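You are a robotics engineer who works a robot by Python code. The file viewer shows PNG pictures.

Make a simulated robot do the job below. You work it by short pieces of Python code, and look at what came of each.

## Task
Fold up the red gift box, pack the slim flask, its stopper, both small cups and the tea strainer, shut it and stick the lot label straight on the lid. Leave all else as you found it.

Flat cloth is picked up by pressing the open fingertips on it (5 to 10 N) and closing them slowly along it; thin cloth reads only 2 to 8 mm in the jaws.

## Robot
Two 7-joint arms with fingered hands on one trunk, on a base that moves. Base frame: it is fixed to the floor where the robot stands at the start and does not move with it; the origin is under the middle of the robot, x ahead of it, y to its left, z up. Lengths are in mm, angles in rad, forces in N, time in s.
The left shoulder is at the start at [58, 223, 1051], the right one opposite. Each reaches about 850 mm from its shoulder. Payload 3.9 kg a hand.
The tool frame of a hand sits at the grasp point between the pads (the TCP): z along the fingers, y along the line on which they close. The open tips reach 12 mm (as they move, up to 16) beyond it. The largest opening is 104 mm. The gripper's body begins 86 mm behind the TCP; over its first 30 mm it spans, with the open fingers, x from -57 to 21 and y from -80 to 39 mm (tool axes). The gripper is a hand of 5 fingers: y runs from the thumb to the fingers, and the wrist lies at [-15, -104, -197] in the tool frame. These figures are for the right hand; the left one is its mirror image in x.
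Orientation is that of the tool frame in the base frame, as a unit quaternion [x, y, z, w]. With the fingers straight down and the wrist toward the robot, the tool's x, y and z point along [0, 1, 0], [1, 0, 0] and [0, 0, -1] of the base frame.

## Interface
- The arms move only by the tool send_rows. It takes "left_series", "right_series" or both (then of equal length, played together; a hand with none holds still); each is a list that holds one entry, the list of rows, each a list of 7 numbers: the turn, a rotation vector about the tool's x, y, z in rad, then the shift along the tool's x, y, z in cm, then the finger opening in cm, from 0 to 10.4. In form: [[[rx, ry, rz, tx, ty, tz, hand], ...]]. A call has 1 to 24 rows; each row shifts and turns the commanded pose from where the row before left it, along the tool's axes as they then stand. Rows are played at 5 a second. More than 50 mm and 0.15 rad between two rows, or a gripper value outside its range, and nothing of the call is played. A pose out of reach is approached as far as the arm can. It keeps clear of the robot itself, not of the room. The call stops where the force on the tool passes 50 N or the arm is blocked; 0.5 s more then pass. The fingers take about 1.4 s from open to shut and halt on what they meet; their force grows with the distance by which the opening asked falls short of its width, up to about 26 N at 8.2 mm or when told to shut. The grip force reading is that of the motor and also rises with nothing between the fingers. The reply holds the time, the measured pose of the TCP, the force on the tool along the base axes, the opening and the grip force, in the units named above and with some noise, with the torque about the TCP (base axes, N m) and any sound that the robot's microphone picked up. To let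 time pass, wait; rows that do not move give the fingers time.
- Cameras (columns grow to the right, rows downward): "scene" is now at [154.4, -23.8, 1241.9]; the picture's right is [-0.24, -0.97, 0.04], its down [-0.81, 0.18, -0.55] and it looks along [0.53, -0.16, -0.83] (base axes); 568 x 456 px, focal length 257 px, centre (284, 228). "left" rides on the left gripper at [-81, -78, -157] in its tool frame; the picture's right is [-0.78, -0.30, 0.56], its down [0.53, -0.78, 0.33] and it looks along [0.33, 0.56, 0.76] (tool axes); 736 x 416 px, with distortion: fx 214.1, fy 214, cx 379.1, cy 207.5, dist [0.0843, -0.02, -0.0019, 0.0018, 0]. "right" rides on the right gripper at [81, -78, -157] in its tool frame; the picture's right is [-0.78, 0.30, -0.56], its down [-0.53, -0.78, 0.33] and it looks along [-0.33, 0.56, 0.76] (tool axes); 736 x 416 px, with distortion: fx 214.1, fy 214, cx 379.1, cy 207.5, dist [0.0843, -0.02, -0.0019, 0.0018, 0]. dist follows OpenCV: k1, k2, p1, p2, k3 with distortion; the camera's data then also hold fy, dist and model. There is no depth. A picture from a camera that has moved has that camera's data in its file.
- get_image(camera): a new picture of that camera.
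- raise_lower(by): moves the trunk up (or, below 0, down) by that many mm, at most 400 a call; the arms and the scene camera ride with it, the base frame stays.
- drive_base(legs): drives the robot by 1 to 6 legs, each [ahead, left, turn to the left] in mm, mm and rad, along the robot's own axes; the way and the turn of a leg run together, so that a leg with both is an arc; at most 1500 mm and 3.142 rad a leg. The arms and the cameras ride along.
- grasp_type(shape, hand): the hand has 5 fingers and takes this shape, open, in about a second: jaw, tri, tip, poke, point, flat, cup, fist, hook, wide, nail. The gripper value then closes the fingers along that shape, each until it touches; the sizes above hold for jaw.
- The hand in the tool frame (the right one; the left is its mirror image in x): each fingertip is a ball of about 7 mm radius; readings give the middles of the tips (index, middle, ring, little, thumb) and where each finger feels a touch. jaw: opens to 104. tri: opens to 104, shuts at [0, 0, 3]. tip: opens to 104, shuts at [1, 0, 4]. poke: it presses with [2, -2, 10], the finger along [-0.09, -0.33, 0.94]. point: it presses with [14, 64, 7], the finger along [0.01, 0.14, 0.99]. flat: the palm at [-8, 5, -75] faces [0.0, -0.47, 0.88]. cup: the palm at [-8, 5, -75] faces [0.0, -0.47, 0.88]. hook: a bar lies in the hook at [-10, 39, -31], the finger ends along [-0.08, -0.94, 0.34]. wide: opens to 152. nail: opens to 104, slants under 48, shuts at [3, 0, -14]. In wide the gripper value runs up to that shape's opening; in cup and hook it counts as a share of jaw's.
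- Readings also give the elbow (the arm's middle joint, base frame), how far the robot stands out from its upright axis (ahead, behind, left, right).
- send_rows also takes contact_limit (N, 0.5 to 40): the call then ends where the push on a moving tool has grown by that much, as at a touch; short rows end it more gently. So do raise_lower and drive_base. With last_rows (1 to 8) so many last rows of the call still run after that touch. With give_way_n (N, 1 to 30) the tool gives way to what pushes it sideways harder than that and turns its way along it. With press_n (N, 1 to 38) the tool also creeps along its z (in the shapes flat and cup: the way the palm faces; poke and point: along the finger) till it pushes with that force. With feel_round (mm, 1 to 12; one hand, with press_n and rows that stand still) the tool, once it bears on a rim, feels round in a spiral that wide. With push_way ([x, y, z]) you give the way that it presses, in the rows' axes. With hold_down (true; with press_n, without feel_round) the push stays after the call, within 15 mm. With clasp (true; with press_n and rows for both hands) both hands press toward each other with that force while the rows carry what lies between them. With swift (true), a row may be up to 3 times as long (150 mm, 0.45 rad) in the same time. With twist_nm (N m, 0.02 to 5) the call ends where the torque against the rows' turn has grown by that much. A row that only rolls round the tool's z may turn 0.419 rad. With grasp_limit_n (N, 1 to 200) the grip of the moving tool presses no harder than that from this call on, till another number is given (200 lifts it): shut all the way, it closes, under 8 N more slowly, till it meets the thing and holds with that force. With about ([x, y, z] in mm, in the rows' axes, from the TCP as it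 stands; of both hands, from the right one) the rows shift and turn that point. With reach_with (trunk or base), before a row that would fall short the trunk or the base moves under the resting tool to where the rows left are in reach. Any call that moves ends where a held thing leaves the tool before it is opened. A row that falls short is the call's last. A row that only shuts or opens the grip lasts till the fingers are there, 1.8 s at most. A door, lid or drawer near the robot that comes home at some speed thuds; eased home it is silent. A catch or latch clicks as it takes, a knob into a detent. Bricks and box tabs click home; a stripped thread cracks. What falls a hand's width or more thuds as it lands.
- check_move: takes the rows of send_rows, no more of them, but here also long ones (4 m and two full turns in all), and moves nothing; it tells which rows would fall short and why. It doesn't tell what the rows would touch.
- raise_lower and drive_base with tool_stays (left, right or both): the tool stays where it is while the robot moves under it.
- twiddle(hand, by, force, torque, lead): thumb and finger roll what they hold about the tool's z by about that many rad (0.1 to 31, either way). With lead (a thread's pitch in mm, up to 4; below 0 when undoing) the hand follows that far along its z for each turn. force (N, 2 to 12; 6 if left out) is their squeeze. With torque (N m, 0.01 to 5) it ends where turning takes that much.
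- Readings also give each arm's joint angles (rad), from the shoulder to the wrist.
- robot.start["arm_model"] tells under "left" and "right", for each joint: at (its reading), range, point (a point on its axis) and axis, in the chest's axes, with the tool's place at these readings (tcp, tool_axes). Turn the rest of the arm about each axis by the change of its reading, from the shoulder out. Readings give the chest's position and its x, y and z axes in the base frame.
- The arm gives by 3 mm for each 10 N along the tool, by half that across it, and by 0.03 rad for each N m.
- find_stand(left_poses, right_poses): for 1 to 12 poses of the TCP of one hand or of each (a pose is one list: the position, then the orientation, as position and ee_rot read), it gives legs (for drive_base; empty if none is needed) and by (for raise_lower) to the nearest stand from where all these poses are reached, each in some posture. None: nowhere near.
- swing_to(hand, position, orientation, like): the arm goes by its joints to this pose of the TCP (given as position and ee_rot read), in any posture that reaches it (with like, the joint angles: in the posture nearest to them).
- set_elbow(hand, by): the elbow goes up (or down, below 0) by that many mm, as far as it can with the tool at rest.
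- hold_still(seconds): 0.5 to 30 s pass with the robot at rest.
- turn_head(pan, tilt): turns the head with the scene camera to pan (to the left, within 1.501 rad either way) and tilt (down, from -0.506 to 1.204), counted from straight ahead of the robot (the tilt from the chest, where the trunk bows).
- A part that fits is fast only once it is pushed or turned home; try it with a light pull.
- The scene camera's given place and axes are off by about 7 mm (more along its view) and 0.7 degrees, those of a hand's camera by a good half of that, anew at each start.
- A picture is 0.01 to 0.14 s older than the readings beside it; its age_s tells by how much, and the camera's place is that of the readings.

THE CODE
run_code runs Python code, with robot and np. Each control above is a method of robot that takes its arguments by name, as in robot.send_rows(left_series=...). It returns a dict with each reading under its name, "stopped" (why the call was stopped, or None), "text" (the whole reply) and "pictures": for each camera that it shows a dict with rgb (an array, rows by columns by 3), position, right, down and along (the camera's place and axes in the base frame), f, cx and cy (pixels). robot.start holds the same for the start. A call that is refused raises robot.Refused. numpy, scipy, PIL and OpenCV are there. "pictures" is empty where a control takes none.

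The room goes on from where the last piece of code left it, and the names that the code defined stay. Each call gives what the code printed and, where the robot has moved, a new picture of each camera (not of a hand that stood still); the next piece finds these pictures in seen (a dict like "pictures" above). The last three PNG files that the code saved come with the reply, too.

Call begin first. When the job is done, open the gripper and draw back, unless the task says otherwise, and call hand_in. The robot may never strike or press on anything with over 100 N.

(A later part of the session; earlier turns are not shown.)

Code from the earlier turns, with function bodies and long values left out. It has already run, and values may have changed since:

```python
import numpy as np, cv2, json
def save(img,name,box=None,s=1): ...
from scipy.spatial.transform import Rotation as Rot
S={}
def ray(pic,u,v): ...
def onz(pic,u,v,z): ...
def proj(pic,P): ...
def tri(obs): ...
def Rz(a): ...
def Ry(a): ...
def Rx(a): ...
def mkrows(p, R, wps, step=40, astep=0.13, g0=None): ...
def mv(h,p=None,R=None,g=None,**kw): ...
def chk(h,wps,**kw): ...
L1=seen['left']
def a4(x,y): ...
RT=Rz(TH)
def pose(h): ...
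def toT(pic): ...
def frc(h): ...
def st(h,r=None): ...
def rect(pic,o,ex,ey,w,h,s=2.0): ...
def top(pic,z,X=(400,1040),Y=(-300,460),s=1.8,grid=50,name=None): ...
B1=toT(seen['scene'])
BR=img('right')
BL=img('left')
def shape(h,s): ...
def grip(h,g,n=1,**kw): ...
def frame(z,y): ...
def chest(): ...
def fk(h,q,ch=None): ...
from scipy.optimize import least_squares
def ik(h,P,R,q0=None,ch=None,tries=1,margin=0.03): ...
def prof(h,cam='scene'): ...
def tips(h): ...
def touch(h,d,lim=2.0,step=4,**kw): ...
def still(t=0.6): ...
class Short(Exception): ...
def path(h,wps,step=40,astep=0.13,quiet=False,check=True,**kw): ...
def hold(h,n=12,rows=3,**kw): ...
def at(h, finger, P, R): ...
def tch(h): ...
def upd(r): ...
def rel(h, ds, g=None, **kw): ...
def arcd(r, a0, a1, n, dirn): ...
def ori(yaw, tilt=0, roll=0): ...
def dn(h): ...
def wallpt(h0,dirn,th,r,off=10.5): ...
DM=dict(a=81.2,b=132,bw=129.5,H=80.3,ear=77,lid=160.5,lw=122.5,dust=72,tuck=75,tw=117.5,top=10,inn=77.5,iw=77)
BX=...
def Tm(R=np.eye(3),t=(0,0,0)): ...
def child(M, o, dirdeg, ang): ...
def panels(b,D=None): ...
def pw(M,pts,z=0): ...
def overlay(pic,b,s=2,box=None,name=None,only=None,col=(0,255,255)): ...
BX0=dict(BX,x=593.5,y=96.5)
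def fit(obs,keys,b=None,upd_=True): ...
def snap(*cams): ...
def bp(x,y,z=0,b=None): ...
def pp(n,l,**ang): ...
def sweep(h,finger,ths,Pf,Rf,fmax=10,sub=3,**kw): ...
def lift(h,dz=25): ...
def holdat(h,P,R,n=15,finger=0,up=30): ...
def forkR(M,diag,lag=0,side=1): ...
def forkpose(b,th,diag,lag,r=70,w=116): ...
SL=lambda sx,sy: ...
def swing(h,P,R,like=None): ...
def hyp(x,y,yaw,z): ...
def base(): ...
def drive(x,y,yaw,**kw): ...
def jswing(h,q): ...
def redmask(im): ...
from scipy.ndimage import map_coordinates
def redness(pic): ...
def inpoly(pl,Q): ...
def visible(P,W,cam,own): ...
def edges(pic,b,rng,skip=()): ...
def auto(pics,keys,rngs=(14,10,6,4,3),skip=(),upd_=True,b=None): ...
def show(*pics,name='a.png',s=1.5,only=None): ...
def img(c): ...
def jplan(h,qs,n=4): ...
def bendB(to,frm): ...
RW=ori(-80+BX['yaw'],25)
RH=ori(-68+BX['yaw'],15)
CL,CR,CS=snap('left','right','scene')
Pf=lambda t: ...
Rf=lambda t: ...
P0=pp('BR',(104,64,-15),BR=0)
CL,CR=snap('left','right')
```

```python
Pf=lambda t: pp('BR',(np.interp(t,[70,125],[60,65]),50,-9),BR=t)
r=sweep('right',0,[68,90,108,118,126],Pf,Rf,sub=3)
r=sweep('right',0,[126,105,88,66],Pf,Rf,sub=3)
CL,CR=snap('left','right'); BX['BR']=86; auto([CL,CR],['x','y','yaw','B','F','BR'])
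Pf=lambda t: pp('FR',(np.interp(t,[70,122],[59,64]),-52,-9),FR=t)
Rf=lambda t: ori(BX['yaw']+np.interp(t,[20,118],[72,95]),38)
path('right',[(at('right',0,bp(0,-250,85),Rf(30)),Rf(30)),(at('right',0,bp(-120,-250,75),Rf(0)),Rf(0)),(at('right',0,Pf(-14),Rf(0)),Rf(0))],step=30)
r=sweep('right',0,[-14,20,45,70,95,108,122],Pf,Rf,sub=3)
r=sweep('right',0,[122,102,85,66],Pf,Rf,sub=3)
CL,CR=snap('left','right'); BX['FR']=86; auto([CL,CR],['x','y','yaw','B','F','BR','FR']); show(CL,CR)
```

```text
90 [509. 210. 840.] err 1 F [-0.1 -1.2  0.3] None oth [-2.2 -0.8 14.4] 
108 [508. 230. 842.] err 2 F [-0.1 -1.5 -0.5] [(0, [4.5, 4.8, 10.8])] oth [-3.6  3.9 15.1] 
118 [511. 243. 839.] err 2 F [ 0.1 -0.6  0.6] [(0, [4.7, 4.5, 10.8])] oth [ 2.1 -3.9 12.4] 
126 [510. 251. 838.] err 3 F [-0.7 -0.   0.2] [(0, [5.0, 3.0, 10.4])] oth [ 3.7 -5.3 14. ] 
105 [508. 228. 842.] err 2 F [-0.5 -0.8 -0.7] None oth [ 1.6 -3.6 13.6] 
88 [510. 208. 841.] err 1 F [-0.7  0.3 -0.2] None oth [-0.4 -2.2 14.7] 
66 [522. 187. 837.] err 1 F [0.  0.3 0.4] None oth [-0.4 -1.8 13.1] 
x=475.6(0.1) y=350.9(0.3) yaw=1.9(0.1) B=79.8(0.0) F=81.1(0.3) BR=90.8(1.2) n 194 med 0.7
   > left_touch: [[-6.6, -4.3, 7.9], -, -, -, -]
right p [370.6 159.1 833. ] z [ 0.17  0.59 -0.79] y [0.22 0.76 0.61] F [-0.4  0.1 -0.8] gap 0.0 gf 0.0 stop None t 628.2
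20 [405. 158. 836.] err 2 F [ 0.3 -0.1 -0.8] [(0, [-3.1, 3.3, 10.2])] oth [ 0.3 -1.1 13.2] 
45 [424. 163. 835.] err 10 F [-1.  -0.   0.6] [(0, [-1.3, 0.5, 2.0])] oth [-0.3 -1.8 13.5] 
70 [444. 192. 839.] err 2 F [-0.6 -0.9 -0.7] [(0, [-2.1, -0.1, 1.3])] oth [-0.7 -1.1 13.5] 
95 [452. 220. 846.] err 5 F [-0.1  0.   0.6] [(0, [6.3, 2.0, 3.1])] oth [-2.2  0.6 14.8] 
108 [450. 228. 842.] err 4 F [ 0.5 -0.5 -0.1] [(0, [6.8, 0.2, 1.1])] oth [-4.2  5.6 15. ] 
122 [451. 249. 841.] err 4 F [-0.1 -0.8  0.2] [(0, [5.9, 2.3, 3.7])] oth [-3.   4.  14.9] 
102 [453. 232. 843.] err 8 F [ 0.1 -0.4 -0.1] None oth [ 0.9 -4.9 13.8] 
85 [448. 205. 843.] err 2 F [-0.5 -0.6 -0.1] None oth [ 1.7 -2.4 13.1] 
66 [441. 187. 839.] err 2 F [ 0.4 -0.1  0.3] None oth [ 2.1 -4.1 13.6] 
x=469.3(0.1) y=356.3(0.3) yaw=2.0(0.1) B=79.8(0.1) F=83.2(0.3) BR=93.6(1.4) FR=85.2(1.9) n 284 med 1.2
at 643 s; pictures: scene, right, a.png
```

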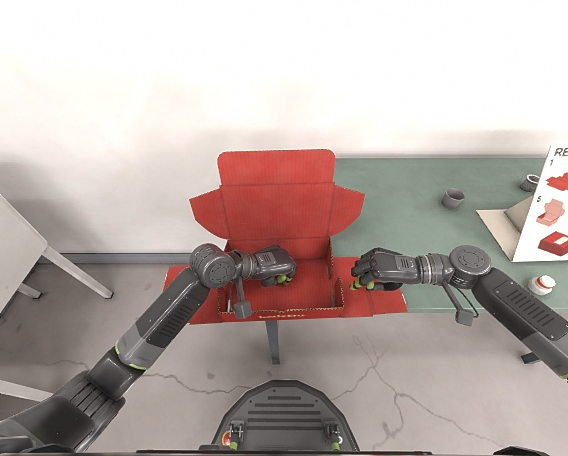

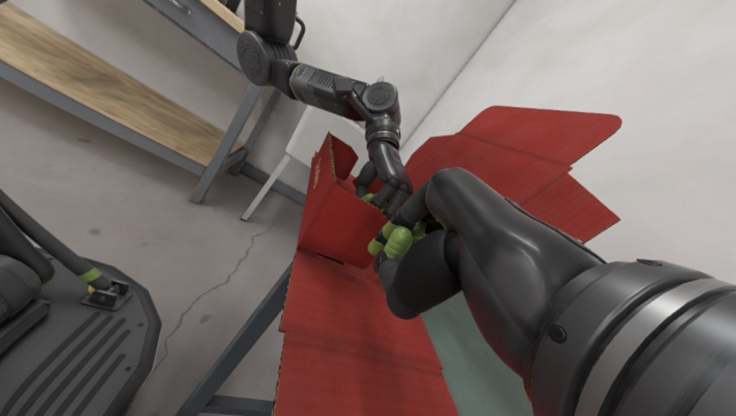

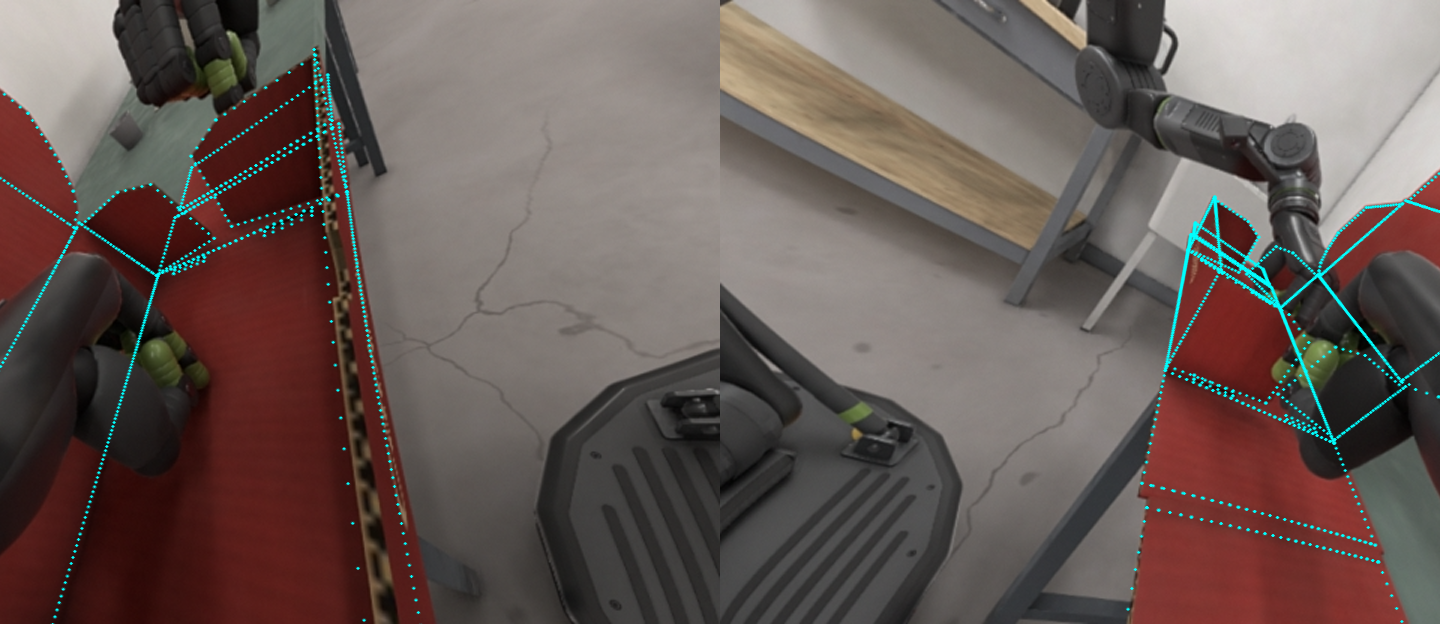

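```python
Pf=lambda t: pp('DR',(54,112,-9),B=t)
RW=ori(BX['yaw']+85,45)
path('right',[(at('right',0,bp(-20,-260,120),RW),RW),(at('right',0,Pf(76)+[0,-60,0],RW),RW)],step=30)
path('right',[(at('right',0,Pf(76),RW),RW)],step=14,contact_limit=3)
r=sweep('right',0,[76,84,90,96,100],Pf,lambda t:RW,sub=2,fmax=4)
CL,CR,CS=snap('left','right','scene'); b=auto([CL,CR,CS],['B','lid','DR'],b=dict(BX,B=92,DR=5),upd_=False)
r=sweep('right',0,[100,90,76],Pf,lambda t:RW,sub=4,fmax=4)
CL,CR,CS=snap('left','right','scene'); BX['B']=86;auto([CL,CR,CS],['x','y','yaw','B','lid','DR']); show(CL,CR)
```

```text
> left_touch: [[-5.5, -5.8, 7.5], -, -, -, -]
right p [613.2 122.4 968.1] z [ 0.04  0.7  -0.71] y [0.04 0.71 0.7 ] F [0.1 0.3 0.5] gap 0.0 gf 0.1 stop None t 645.5
   > left_touch: [[-6.2, -4.9, 7.8], -, -, -, -]
right p [614.3 182.5 971.6] z [ 0.04  0.71 -0.7 ] y [0.04 0.7  0.71] F [ 0.3 -0.4 -0.2] gap 0.0 gf 0.1 stop None t 648.4
84 [585. 180. 968.] err 6 F [ 1.2 -0.1 -0.8] None oth [-2.5 -1.9 12.6] 
90 [564. 186. 976.] err 4 F [-0.4 -0.6 -0.2] None oth [-0.5 -2.7 13.4] 
96 [549. 184. 974.] err 4 F [ 0.8 -0.9 -0.3] [(0, [9.8, 6.0, -16.2])] oth [-2.3 -1.2 13.8] 
100 [530. 180. 973.] err 3 F [ 1.3  0.4 -1.1] [(0, [8.1, 0.4, 4.5])] oth [-2.  -1.1 12.9] 
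B=85.7(0.1) lid=16.3(0.1) DR=12.4(0.4) n 431 med 1.3
90 [567. 184. 973.] err 2 F [0.2 0.5 0.3] None oth [-2.  -1.4 14.3] 
76 [613. 184. 966.] err 2 F [-0.2  0.  -0.2] None oth [-2.9 -1.3 12.9] 
x=474.1(0.2) y=353.5(0.3) yaw=1.8(0.1) B=90.6(0.1) lid=1.1(0.1) DR=2.6(0.3) n 417 med 0.7
at 655 s; pictures: scene, right, a.png
```

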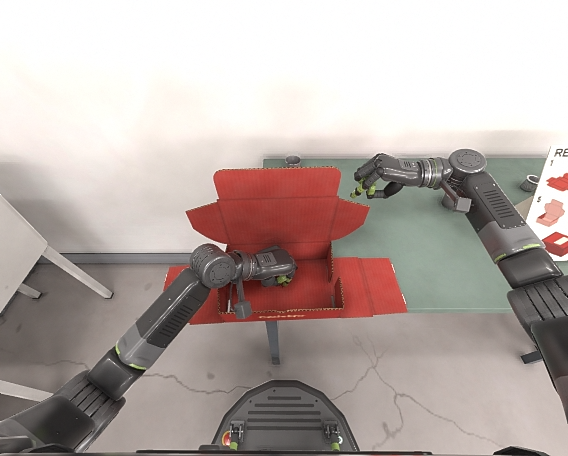

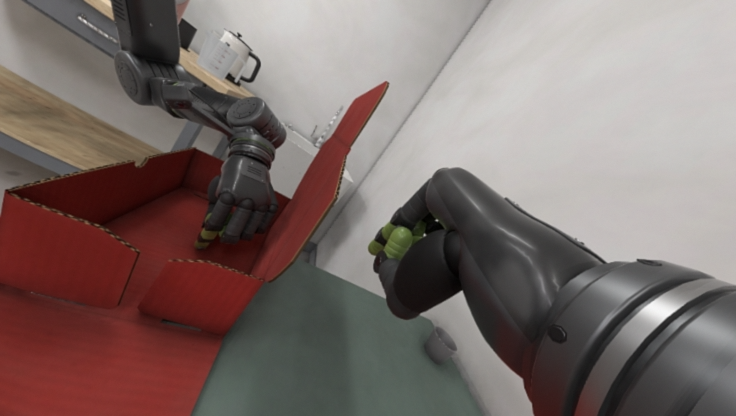

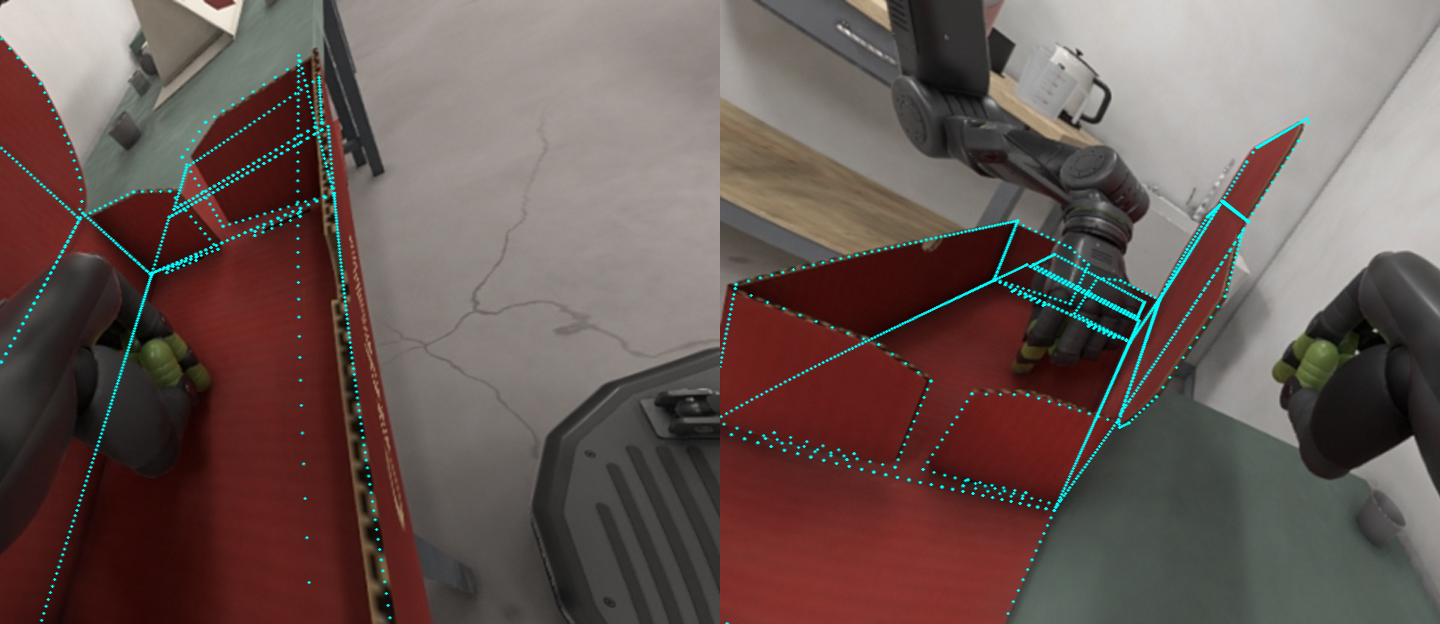

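```python
path('right',[(at('right',0,Pf(78)+[0,-70,0],RW),RW),([470,60,960],ori(40,10))],step=30)
lift('left',22); path('left',[(at('left',0,bp(-5,10,125),RH),RH),([450,620,980],ori(-50,15))],step=30)
shape('right','jaw'); grip('right',4.5)
CL,CR,CS=snap('left','right','scene'); auto([CL,CR,CS],['x','y','yaw','B','F','FL','FR','BL','BR']); show(CL,CR)
```

```text
> left_touch: [[-6.3, -5.2, 8.4], -, -, -, -]
right p [469.2  60.6 960.1] z [ 0.14  0.11 -0.98] y [0.75 0.64 0.18] F [-0.2  0.4 -0.4] gap 0.0 gf 0.0 stop None t 657.8
left p [451.2 621.6 978.6] z [ 0.17 -0.2  -0.96] y [ 0.62 -0.74  0.26] F [ 0.5  0.8 -1.2] gap 0.0 gf 0.1 stop None t 662.4
x=469.2(0.2) y=352.0(0.2) yaw=2.6(0.0) B=89.4(0.1) F=78.5(0.3) FL=116.4(2.0) FR=65.4(1.6) BL=89.5(1.1) BR=92.9(0.9) n 602 med 1.5
at 666 s; pictures: scene, right, left, a.png
```

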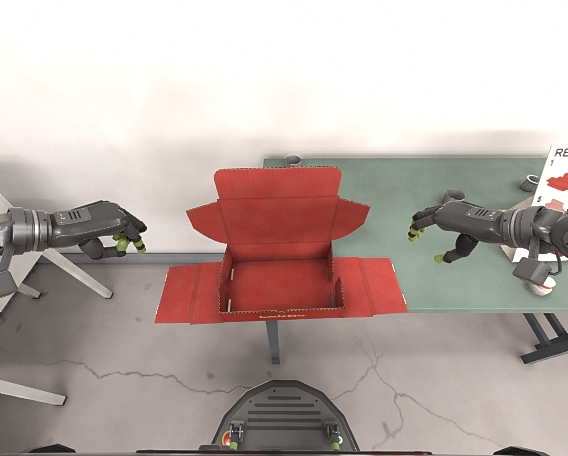

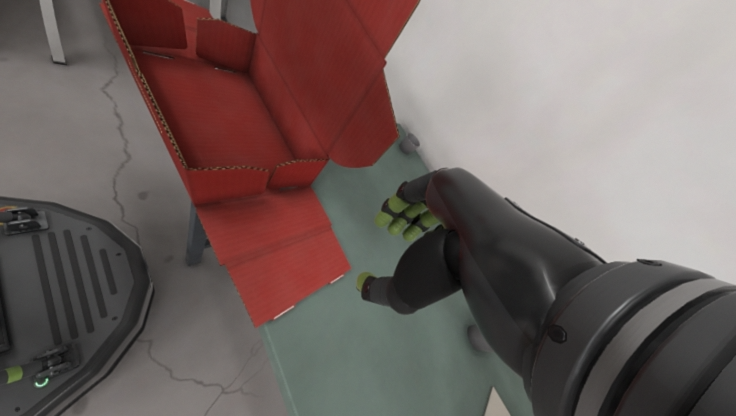

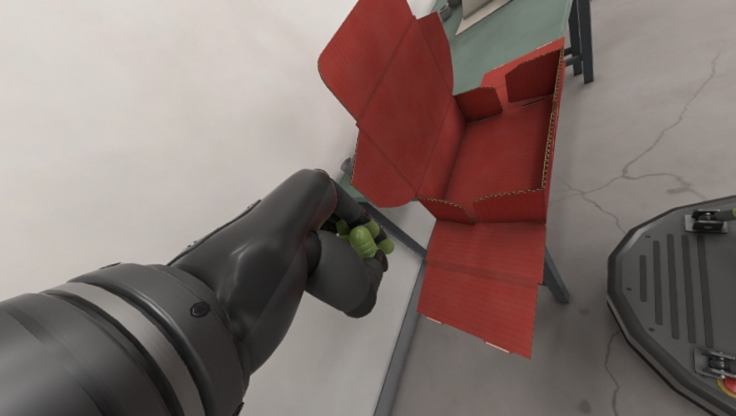

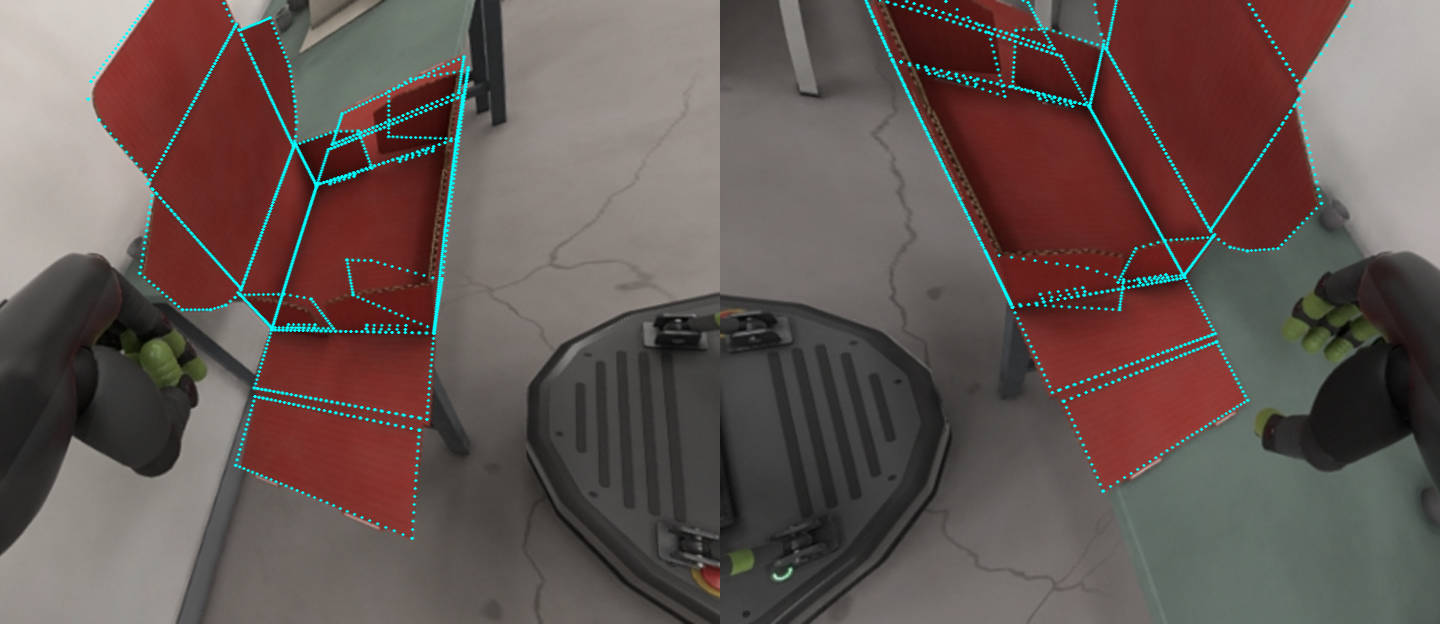

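```python
def edges(pic,b,rng,skip=(),D_=None):
    P=panels(b,D_);rho=redness(pic);out=[];cam=pic['position'];Hh,Ww=rho.shape
    for n,(M,pl) in P.items():
        if n in skip: continue
        pl=np.array(pl,float);slot=n.startswith('slot')
        zf=1.5*np.sign((cam-M[:3,3])@M[:3,2]); cen=pl.mean(0)
        for i in range(len(pl)):
            a,c=pl[i-1],pl[i];Ln=np.linalg.norm(c-a)
            if Ln<8 and not slot: continue
            k=max(1,int(Ln/9));t=(np.arange(k)+0.5)/k;L=np.c_[a+np.outer(t,c-a),np.full(k,zf)]
            tg=np.r_[(c-a)/Ln,0];no=np.array([tg[1],-tg[0],0]); 
            if no[:2]@((a+c)/2-cen)<0: no=-no
            if slot: no=-no
            W=pw(M,L);D=W-cam;dist=np.linalg.norm(D,axis=1)
            ok=(D@pic['along']>0.5*dist)&visible(P,W,cam,'base' if slot else n)
            hinge=False; facing=(-D@(M[:3,:3]@no))>0.25*dist
            free=visible(P,cam+(pw(M,L+no*6)-cam)*3,cam,None)
            if not slot:
                hinge=n=='base' or (abs(a[0])<1e-6 and abs(c[0])<1e-6) or (n in('F','B','lid') and not(n=='F' and a[0]==c[0])) or (n in('L','R','L2','R2') and a[0]==c[0])
                if hinge: ok&=free
                else: ok&=free|facing
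            flat=np.abs(D@M[:3,2])<0.1*dist
            ridge=(~free|flat)&facing&(not hinge)&(not slot)
            ok&=ridge|~flat
            if not ok.any(): continue
            L[ridge,2]=0
            L=L[ok];ridge=ridge[ok];T_=t[ok];uv=proj(pic,pw(M,L));tt=proj(pic,pw(M,L+tg))-uv;tt/=np.linalg.norm(tt,axis=1)[:,None]
            nn=np.c_[tt[:,1],-tt[:,0]];sg=np.sign(np.sum((proj(pic,pw(M,L+no))-uv)*nn,1)+1e-9);nn*=sg[:,None]
            s=np.arange(-rng-4,rng+4.01,0.5)
            for l,u,m,rd,tq,tv in zip(L,uv,nn,ridge,T_,tt):
                if not(3<u[0]<Ww-3 and 3<u[1]<Hh-3): continue
                v=np.mean([map_coordinates(rho,[u[1]-.5+s*m[1]+o*tv[1],u[0]-.5+s*m[0]+o*tv[0]],order=1,mode='nearest') for o in(-1.5,0,1.5)],0)
                sc=np.linalg.norm(pw(M,[l])[0]-cam)/pic['f'];d=None
                if rd:
                    hw=int(min(8,max(4,round(2*(1.5/sc+1.2)))))
                    dip=np.minimum(v[:-2*hw],v[2*hw:])-v[hw:-hw]; j=np.argmax(dip)
                    if dip[j]>0.05 and min(v[j],v[j+2*hw])>0.38: d=s[j+hw]
                else:
                    j=np.where((v[:-1]>0.4)&(v[1:]<=0.4))[0]
                    if len(j):
                        j=j[np.argmin(np.abs(s[j]))]
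                        hi=v[max(0,j-5)];lo=v[min(len(v)-1,j+6)];th=(hi+lo)/2
                        jj=np.where((v[:-1]>th)&(v[1:]<=th))[0]
                        if len(jj):
                            j=jj[np.argmin(np.abs(jj-j))];d=s[j]+0.5*(v[j]-th)/(v[j]-v[j+1])
                if d is not None and abs(d)<=rng: out.append((n,l,u+d*m,m,sc,i,tq))
    return out
BX.update(F=85,FL=84,FR=86,BL=86,BR=91)
VIEWS=[CL,CR,CS]
for (pl,Rl),(pr,Rr) in [(([400,560,1020],ori(-20,10)),([400,140,1020],ori(20,10))),(([520,640,900],ori(-75,35)),([520,70,900],ori(75,35))),(([380,600,900],ori(-40,35)),([380,100,900],ori(40,35))),(([430,520,980],ori(-85,5)),([430,180,980],ori(85,5)))]:
    for h,p_,R_ in(('left',pl,Rl),('right',pr,Rr)):
        try: path(h,[(p_,R_)],quiet=True); VIEWS.append(img(h))
        except Short as e: print(h,e)
for pan,tilt in((0.3,0.95),(-0.35,0.75)):
    upd(robot.turn_head(pan=pan,tilt=tilt)); VIEWS.append(img('scene'))
upd(robot.turn_head(pan=0,tilt=0.9))
print(len(VIEWS))
```

```text
left left hand would fall short: row 3, 4, 5 (row 3: joint 4 at its end (1 is at the shoulder); short by 6.0 mm and 0.035 rad; the last pose is in reach with the trunk moved by -200.0 mm; with reach_with the robot looks for a place from which the rows are in reach)
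right right hand would fall short: row 3, 4 (row 3: joint 4 at its end (1 is at the shoulder); short by 26.0 mm and 0.07 rad; the last pose is in reach with the trunk moved by -200.0 mm; with reach_with the robot looks for a place from which the rows are in reach)
11
at 681 s; pictures: scene, right, left
```

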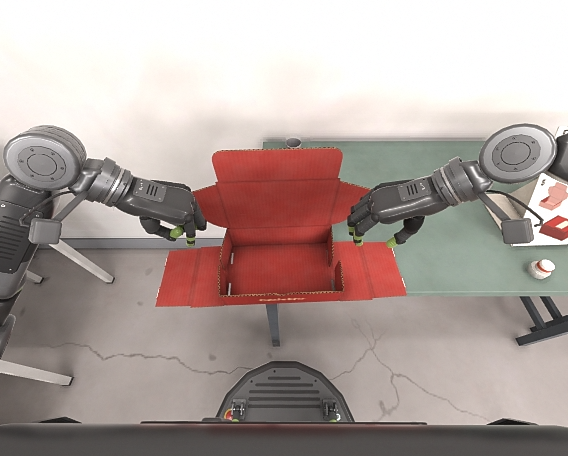

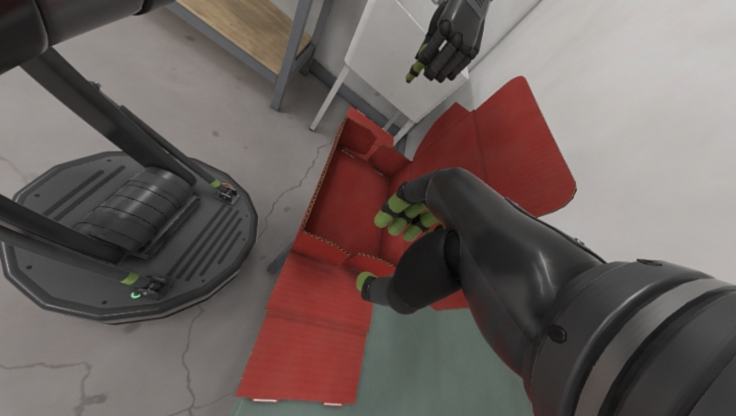

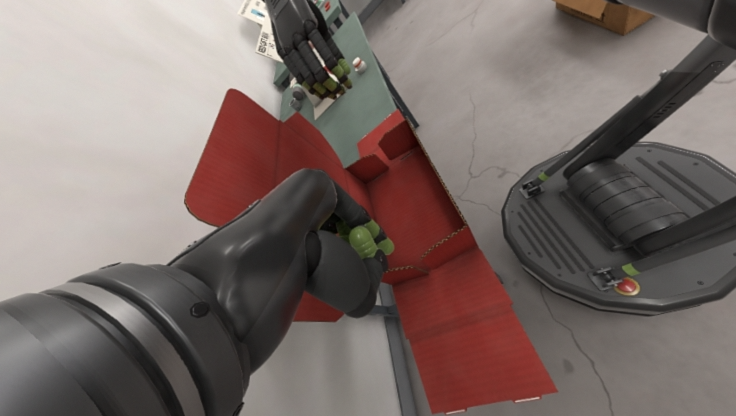

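```python
def corr(pic,c):
    q=dict(pic);B_=np.stack([pic['right'],pic['down'],pic['along']],1)
    q['position']=pic['position']+B_@c[:3]; B2=B_@Rot.from_rotvec(np.radians(c[3:])).as_matrix()
    q['right'],q['down'],q['along']=B2.T; return q
BL['cam']='left';BR['cam']='right';B1['cam']='scene';L1t=toT(L1);L1t['cam']='left'
FLAT=[BL,BR,B1,L1t]
for v in VIEWS+FLAT: redness(v)
bk=['x','y','yaw','F','B','FL','FR','BL','BR','lid','DL','DR','T','L'];dk=['a','b','bw','H','ear','lid','lw','dust','tuck','tw','inn','iw']
CAL={c:np.zeros(6) for c in('left','right','scene')}
b0=dict(BX0,z=781.5);b1=dict(BX);Dm=dict(DM)
def pack(): return np.r_[CAL['left'],CAL['right'],CAL['scene'],[b1[k] for k in bk],[b0[k] for k in('x','y','yaw')],[Dm[k] for k in dk]]
def unpack(x):
    n=18+len(bk)
    return {'left':x[:6],'right':x[6:12],'scene':x[12:18]},dict(b1,**dict(zip(bk,x[18:n]))),dict(b0,**dict(zip(('x','y','yaw'),x[n:n+3]))),dict(Dm,**dict(zip(dk,x[n+3:])))
xp=pack();sig=np.r_[[3,3,3,.4,.4,.4]*2,[5,5,7,.7,.7,.7],[20]*len(bk),[20]*3,[1.5]*len(dk)]
for rng in (9,6,4,3,3):
    E=[]
    for fl,vs in((0,VIEWS),(1,FLAT)):
        for v in vs:
            e=edges(corr(v,CAL[v['cam']]),b0 if fl else b1,rng if 'dist' in v else max(3,rng/2),D_=Dm)
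            for n in set(x[0] for x in e):
                ee=[x for x in e if x[0]==n]
                E.append((fl,v,n,np.array([x[5] for x in ee]),np.array([x[6] for x in ee]),np.array([x[1][2] for x in ee]),np.array([x[2] for x in ee]),np.array([x[3] for x in ee])))
    def f(x):
        C,bb1,bb0,DD=unpack(x);Ps=(panels(bb1,DD),panels(bb0,DD));cache={};res=[]
        for fl,v,n,I,T_,Z,U,N in E:
            if id(v) not in cache: cache[id(v)]=corr(v,C[v['cam']])
            M,pl=Ps[fl][n];pl=np.array(pl,float);L=np.c_[pl[I-1]+(pl[I]-pl[I-1])*T_[:,None],Z]
            res.append(np.sum((proj(cache[id(v)],pw(M,L))-U)*N,1))
        return np.concatenate(res+[(x-xp)/sig*2])
    s=least_squares(f,pack(),loss='soft_l1',f_scale=0.7,max_nfev=8)
    CAL,b1,b0,Dm=unpack(s.x); print(rng,len(s.fun),np.median(np.abs(s.fun)).round(2))
print(CAL);print({k:round(b1[k],1) for k in bk});print({k:round(Dm[k],1) for k in dk},[round(b0[k],1) for k in('x','y','yaw')])
```

```text
9 3572 0.43
6 3636 0.37
4 3632 0.37
3 3633 0.36
3 3583 0.36
{'left': array([-3.161, -1.22 , -2.405, -0.311,  0.007,  0.414]), 'right': array([-0.712, -0.81 , -1.665,  0.218, -0.264,  0.339]), 'scene': array([-0.343,  0.708, -5.761, -0.263, -0.099, -0.042])}
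{'x': np.float64(467.8), 'y': np.float64(354.6), 'yaw': np.float64(2.3), 'F': np.float64(84.3), 'B': np.float64(89.4), 'FL': np.float64(82.5), 'FR': np.float64(86.3), 'BL': np.float64(81.8), 'BR': np.float64(94.5), 'lid': np.float64(2.0), 'DL': np.float64(0.5), 'DR': np.float64(2.1), 'T': np.float64(0.2), 'L': np.float64(-3.1)}
{'a': np.float64(82.8), 'b': np.float64(136.1), 'bw': np.float64(130.3), 'H': np.float64(80.0), 'ear': np.float64(77.9), 'lid': np.float64(160.3), 'lw': np.float64(122.1), 'dust': np.float64(72.3), 'tuck': np.float64(74.7), 'tw': np.float64(117.6), 'inn': np.float64(75.0), 'iw': np.float64(77.8)} [np.float64(592.1), np.float64(98.5), np.float64(0.7)]
at 681 s; pictures: none, as the robot has not moved
```

```python
DM.update(a=82,b=133,bw=130,H=80,ear=78,lid=160.3,lw=122.2,dust=72.3,tuck=74.7,tw=117.6,inn=78,iw=77.8)
BX.update({k:float(b1[k]) for k in bk})
def img(c):
    r=robot.get_image(camera=c); upd(r); q=corr(toT(r['pictures'][c]),CAL[c]); q['cam']=c; return q
def auto(pics,keys,rngs=(14,10,6,4,3),skip=(),upd_=True,b=None):
    b=dict(b or BX);xs=np.array([b[k] for k in keys],float)
    for rng in rngs:
        E=[]
        for pic in pics:
            e=edges(pic,b,rng if 'dist' in pic else max(3,rng/2),skip)
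            for n in set(x[0] for x in e):
                ee=[x for x in e if x[0]==n]
                E.append((pic,n,np.array([x[1] for x in ee]),np.array([x[2] for x in ee]),np.array([x[3] for x in ee]),np.array([x[4] for x in ee])*(1 if 'dist' in pic else 0.5)))
        x0=np.array([b[k] for k in keys],float)
        def f(x):
            P=panels(dict(b,**dict(zip(keys,x))))
            return np.concatenate([np.sum((proj(pic,pw(P[n][0],L))-U)*N,1)*sc for pic,n,L,U,N,sc in E]+[0.15*(x-xs)])
        s=least_squares(f,x0,loss='soft_l1',f_scale=1.0,max_nfev=10)
        b.update(dict(zip(keys,map(float,s.x))))
    sd=1.5/np.sqrt(np.sum(s.jac**2,0))
    print(' '.join('%s=%.1f(%.1f)'%(k,b[k],d) for k,d in zip(keys,sd)),'n',len(s.fun),'med %.1f'%np.median(np.abs(s.fun)))
    if upd_: BX.update(b)
    return b
path('left',[([450,640,980],ori(-50,15))],quiet=True)
Rg=ori(BX['yaw'],5)
Pg=pp('F',(60,32,0))
path('right',[([400,200,960],ori(30,5)),(Pg+[0,0,70],Rg)]); path('right',[(Pg,Rg)],step=20,contact_limit=4)
grip('right',0,grasp_limit_n=15); st('right'); print(tch('right'))
```

```text
Traceback (most recent call last):
  File "code84", line 28, in <module>
    path('right',[([400,200,960],ori(30,5)),(Pg+[0,0,70],Rg)]); path('right',[(Pg,Rg)],step=20,contact_limit=4)
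    ~~~~^^^^^^^^^^^^^^^^^^^^^^^^^^^^^^^^^^^^^^^^^^^^^^^^^^^^^^
  File "code22", line 16, in path
    if 'every row is in reach' not in t: raise Short(t.split('\n')[0])
                                         ^^^^^^^^^^^^^^^^^^^^^^^^^^^^^
Short: right hand would fall short: row 6, 7, 8, 9, 10, 11, 12 (row 6: joint 2, 4, 5 at its end (1 is at the shoulder); short by 3.0 mm and 0.052 rad; another posture of the arm reaches the last pose; with reach_with the robot looks for a place from which the rows are in reach)
at 683 s; pictures: scene, left
```

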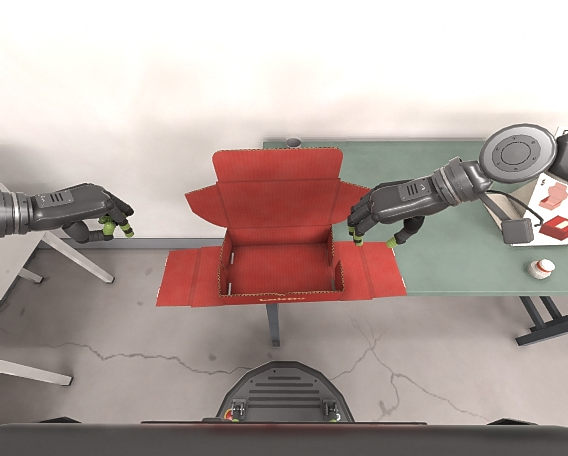

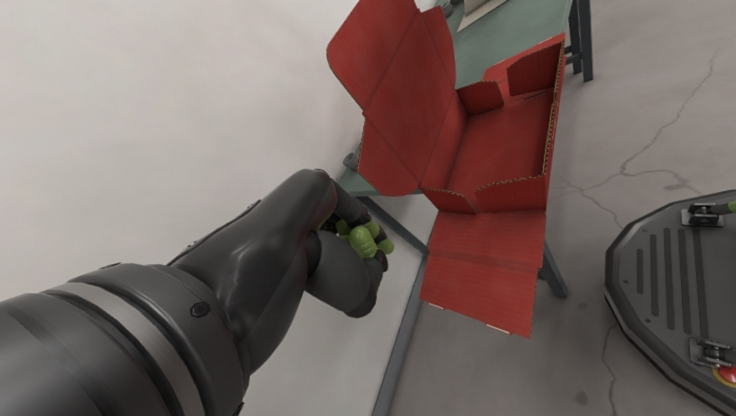

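```python
upd(robot.raise_lower(by=60)); drive(25,275,0)
print(S['right_joint angles'],S['left_joint angles'],chest()[0])
path('right',[([420,200,980],ori(30,5)),(Pg+[0,0,70],Rg)]); path('right',[(Pg,Rg)],step=20,contact_limit=4)
grip('right',0,grasp_limit_n=15); st('right'); print(tch('right'))
```

```text
base [ 24.2 278.8   0.2] None
[-0.972, 2.063, 0.808, 2.119, 2.295, -0.686, -0.93] [-0.073, 0.991, 0.346, 2.171, 1.585, -1.253, -0.456] [  -1.705  277.722 1241.   ]
Traceback (most recent call last):
  File "code85", line 4, in <module>
    path('right',[([420,200,980],ori(30,5)),(Pg+[0,0,70],Rg)]); path('right',[(Pg,Rg)],step=20,contact_limit=4)
    ~~~~^^^^^^^^^^^^^^^^^^^^^^^^^^^^^^^^^^^^^^^^^^^^^^^^^^^^^^
  File "code22", line 16, in path
    if 'every row is in reach' not in t: raise Short(t.split('\n')[0])
                                         ^^^^^^^^^^^^^^^^^^^^^^^^^^^^^
Short: right hand would fall short: row 9, 10, 11, 12 (row 9: joint 1, 2 at its end (1 is at the shoulder); short by 30.0 mm and 0.105 rad; another posture of the arm reaches the last pose; with reach_with the robot looks for a place from which the rows are in reach)
at 686 s; pictures: scene, right, left
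```

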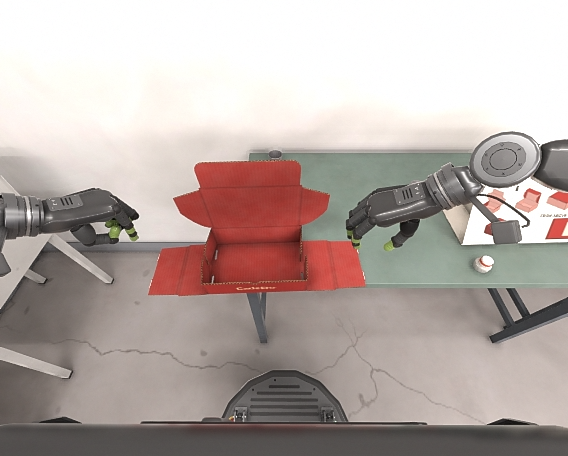

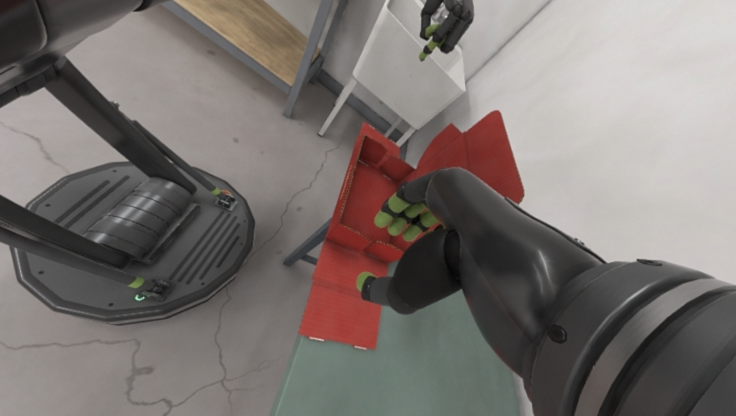

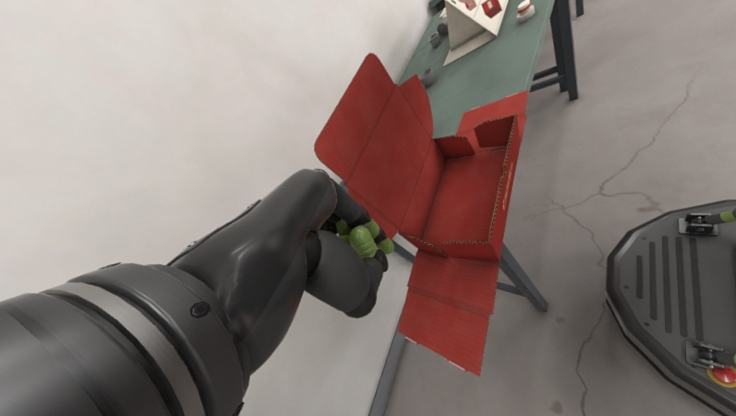

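```python
QN=[0.7,0.8,-0.8,2.0,1.2,-1.3,0.5]
e,qd=ik('right',np.array([440,90,1030.]),ori(30,10),QN);print(e,qd)
jplan('right',[qd],6)
```

```text
4.681092163391306e-05 [ 0.659  1.062 -0.64   2.292  0.945 -1.148  0.491]
[ 374.   34. 1040.] elbow [ 126. -249. 1319.] wrist [ 352.  -63. 1240.]
[ 370.  -15. 1032.] elbow [  80. -265. 1288.] wrist [ 328.  -98. 1236.]
[ 371.  -31. 1018.] elbow [  58. -270. 1239.] wrist [ 313. -107. 1220.]
[ 385.  -14. 1006.] elbow [  65. -265. 1185.] wrist [ 311.  -90. 1203.]
[ 410.   29. 1008.] elbow [  99. -249. 1141.] wrist [ 320.  -49. 1197.]
[ 440.   90. 1030.] elbow [ 154. -223. 1118.] wrist [ 329.    8. 1206.]
at 686 s; pictures: none, as the robot has not moved
```

```python
def jgo(h,qd,n=3):
    q0=np.array(S[h+'_joint angles']);qd=np.array(qd)
    for t in np.linspace(0,1,n+1)[1:]:
        P_,R_,_,_=fk(h,q0+(qd-q0)*t)
        upd(robot.swing_to(hand=h,position=list(map(float,RT@P_)),orientation=list(map(float,Rot.from_matrix(RT@R_).as_quat())),like=list(map(float,q0+(qd-q0)*t))))
    st(h);print(S[h+'_joint angles'])
jgo('right',qd,2)
path('right',[([420,200,980],ori(30,5)),(Pg+[0,0,70],Rg)]); path('right',[(Pg,Rg)],step=20,contact_limit=4)
grip('right',0,grasp_limit_n=15); st('right'); print(tch('right'))
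```

```text
right p [ 440.6   90.4 1033. ] z [ 0.15  0.09 -0.99] y [0.85 0.49 0.17] F [ 0.3  0.2 -0.1] gap 45.0 gf 0.1 stop None t 690.2
[0.665, 1.047, -0.632, 2.295, 0.944, -1.173, 0.49]
right p [380.8 319.7 908.1] z [ 0.09  0.01 -1.  ] y [1.   0.04 0.09] F [-0.6 -1.   0.3] gap 45.0 gf 0.1 stop None t 693.0
right p [380.3 317.9 841.4] z [ 0.09  0.01 -1.  ] y [1.   0.04 0.09] F [ 0.4 -0.6  0.1] gap 45.0 gf 0.0 stop None t 696.7
right p [380.2 318.1 841.2] z [ 0.09 -0.   -1.  ] y [1.   0.04 0.09] F [-0.2  1.6  0.8] gap 0.2 gf 15.4 stop None t 699.3
[[7.2, 3.1, 3.7], [-10.2, 2.1, 4.3], [-26.7, 0.7, -0.5], None, [-0.3, -0.4, 1.6]]
at 699 s; pictures: scene, right
```

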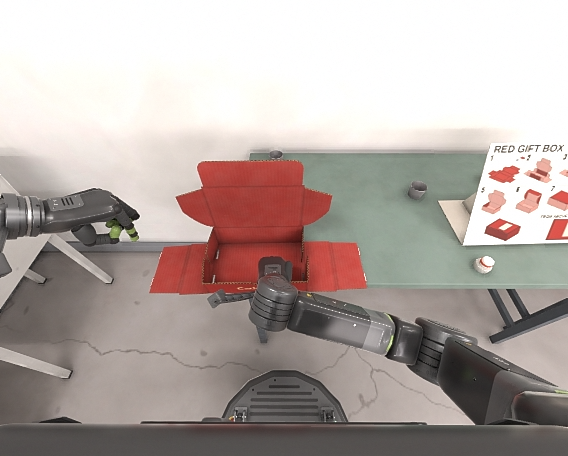

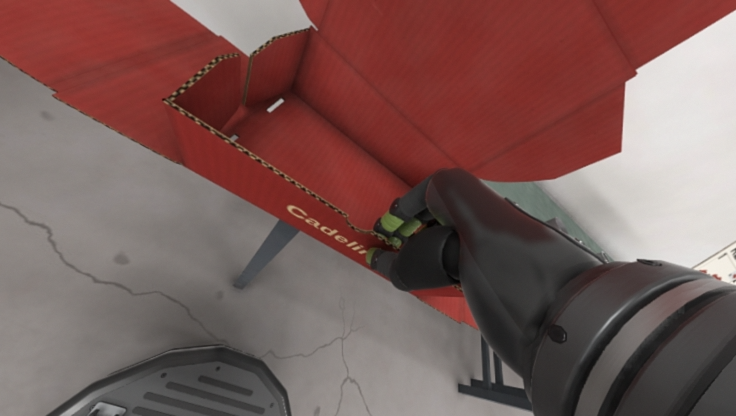

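```python
p,R=pose('right')
path('right',[([366,238,p[2]],ori(-4,5)),([376,238,p[2]],ori(-4,-2))],step=6,astep=0.02)
grip('right',4.5); path('right',[(pose('right')[0]+[0,0,70],None),([400,130,980],ori(35,10))])
BX.update(x=459,y=272,yaw=-2)
CL,CR,CS=snap('left','right','scene'); auto([CL,CR,CS],['x','y','yaw','B','F','FL','FR','BL','BR']); show(CL,CR)
```

```text
> right_touch: [[7.2, 2.6, 4.1], [-10.6, 0.7, 3.8], [-25.7, -0.9, -0.1], -, [0.3, -0.8, 1.5]]
right p [376.4 237.6 842.9] z [-0.03  0.   -1.  ] y [ 1.   -0.07 -0.03] F [-0.1  0.   0.3] gap 0.2 gf 15.3 stop None t 703.9
right p [399.3 129.6 979.1] z [ 0.15  0.1  -0.98] y [0.81 0.56 0.18] F [ 0.4 -0.2  0.5] gap 44.2 gf 0.1 stop None t 707.7
x=464.3(0.1) y=257.5(0.1) yaw=-9.6(0.0) B=87.2(0.1) F=88.2(0.1) FL=82.7(1.7) FR=85.7(0.8) BL=82.9(0.5) BR=94.5(0.6) n 869 med 0.9
at 708 s; pictures: scene, right, a.png
```

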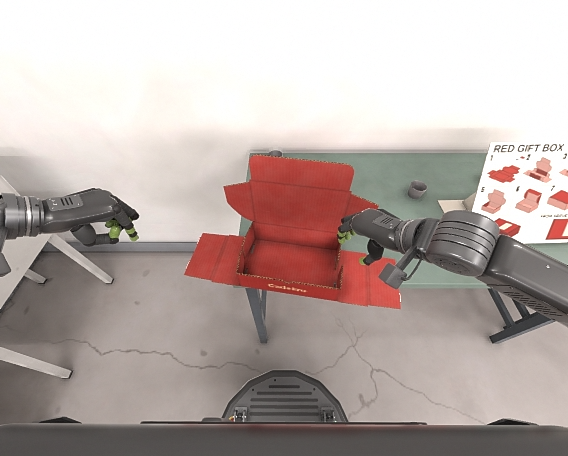

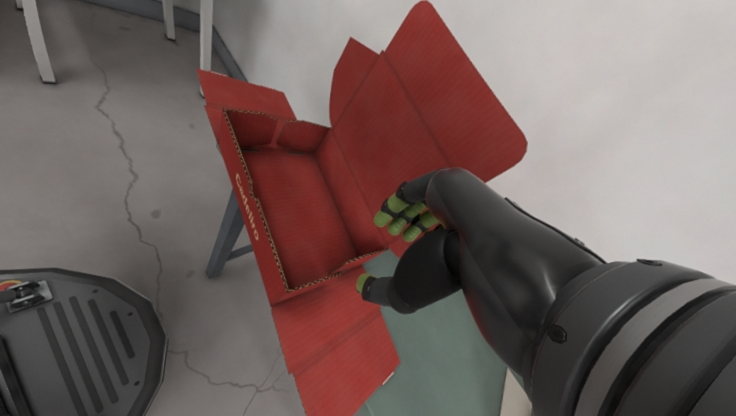

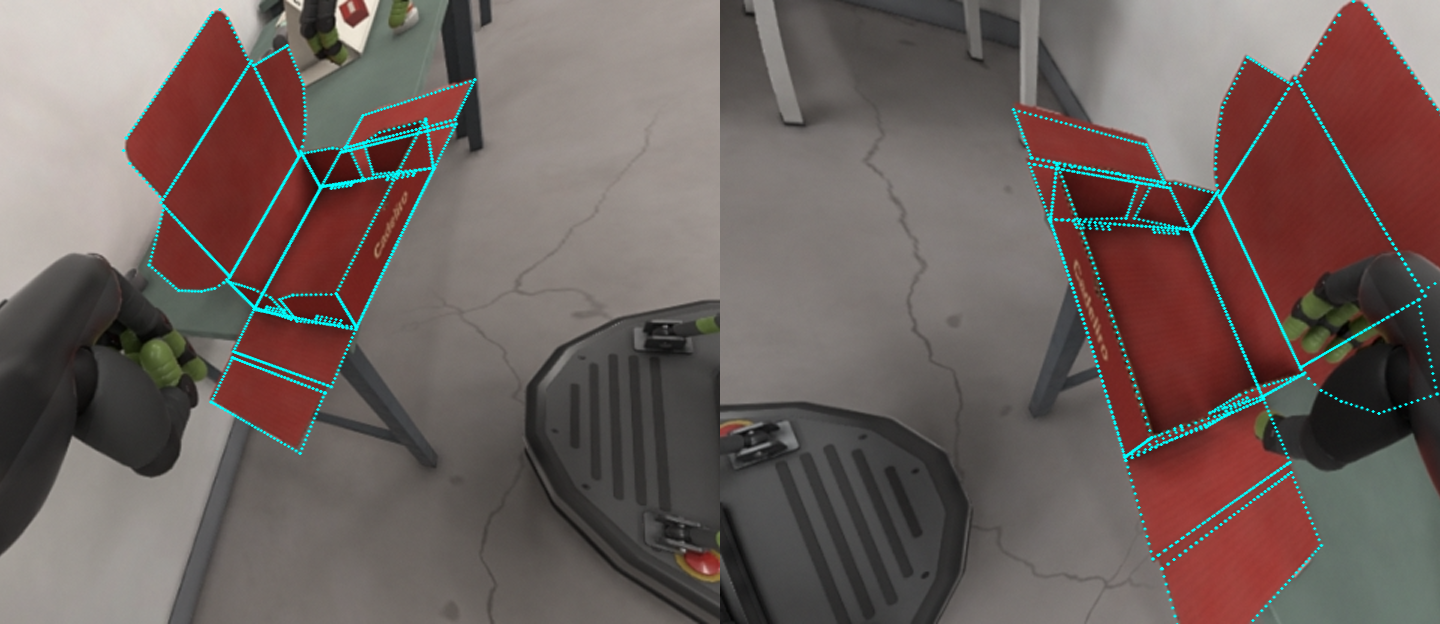

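```python
grip('right',0,grasp_limit_n=10)
RH=ori(68+BX['yaw'],3)
path('right',[(bp(0,-78,130),RH)])
path('right',[(bp(0,-78,19),RH)],step=25,check=False,contact_limit=4)
hold('right',14,push_way=dn('right')); print(tch('right'))
shape('left','nail'); grip('left',4.6); print(S['left_fingertips'])
def sideP(sd,t,x=66,y=0,off=9):
    # t<=90: outer wall angle; beyond: the double crease folds on
    L=min(t,90); e=min(22,0.8*max(0,t)) if t<=90 else 22+(t-90)
    return pp(sd+'3',(x,y,-off),**{sd:L,sd+'2':e/2,sd+'3':e/2})
Pf=lambda t: sideP('L',t)
Rf=lambda t: ori(-90+BX['yaw'],np.interp(t,[35,100],[25,5]))
P0=Pf(-5)
out=Rz(BX['yaw'])@np.array([0,1.,0])
print(chk('left',[(at('left',4,P0+out*45+[0,0,60],Rf(0)),Rf(0)),(at('left',4,P0+out*45,Rf(0)),Rf(0)),(at('left',4,P0,Rf(0)),Rf(0)),(at('left',4,Pf(45),Rf(45)),Rf(45)),(at('left',4,Pf(100),Rf(100)),Rf(100))]))
```

```text
right p [449.7 181.3 912. ] z [ 0.02  0.05 -1.  ] y [0.52 0.85 0.05] F [ 0.2 -0.7 -0.5] gap 0.1 gf 10.0 stop None t 711.3
right p [453.6 179.3 800.2] z [ 0.02  0.04 -1.  ] y [0.53 0.85 0.04] F [ 0.2 -0.  -0.2] gap 0.1 gf 9.7 stop None t 716.4
right p [454.3 179.6 796.3] z [ 0.03  0.03 -1.  ] y [0.53 0.85 0.04] F [-3.5 -3.6 16. ] gap 0.1 gf 9.9 stop None t 717.8
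[None, None, None, None, [1.0, -6.7, 8.3]]
[[-1.3, 30.5, -14.5], [8.0, -4.0, -47.8], [25.1, -7.4, -54.9], [36.7, -8.9, -62.3], [-1.3, -30.3, -14.9]]
left hand would fall short: row 1, 2, 3 (row 1: the arm is stretched; short by 5.0 mm and 0.017 rad; another posture of the arm reaches the last pose; with reach_with the robot looks for a place from which the rows are in reach)
left fingertips at the last pose, as now bent (base frame): [[445.0, 339.0, 937.0], [458.0, 374.0, 967.0], [474.0, 377.0, 974.0], [486.0, 377.0, 981.0], [449.0, 398.0, 933.0]]
at 722 s; pictures: scene, right, left
```

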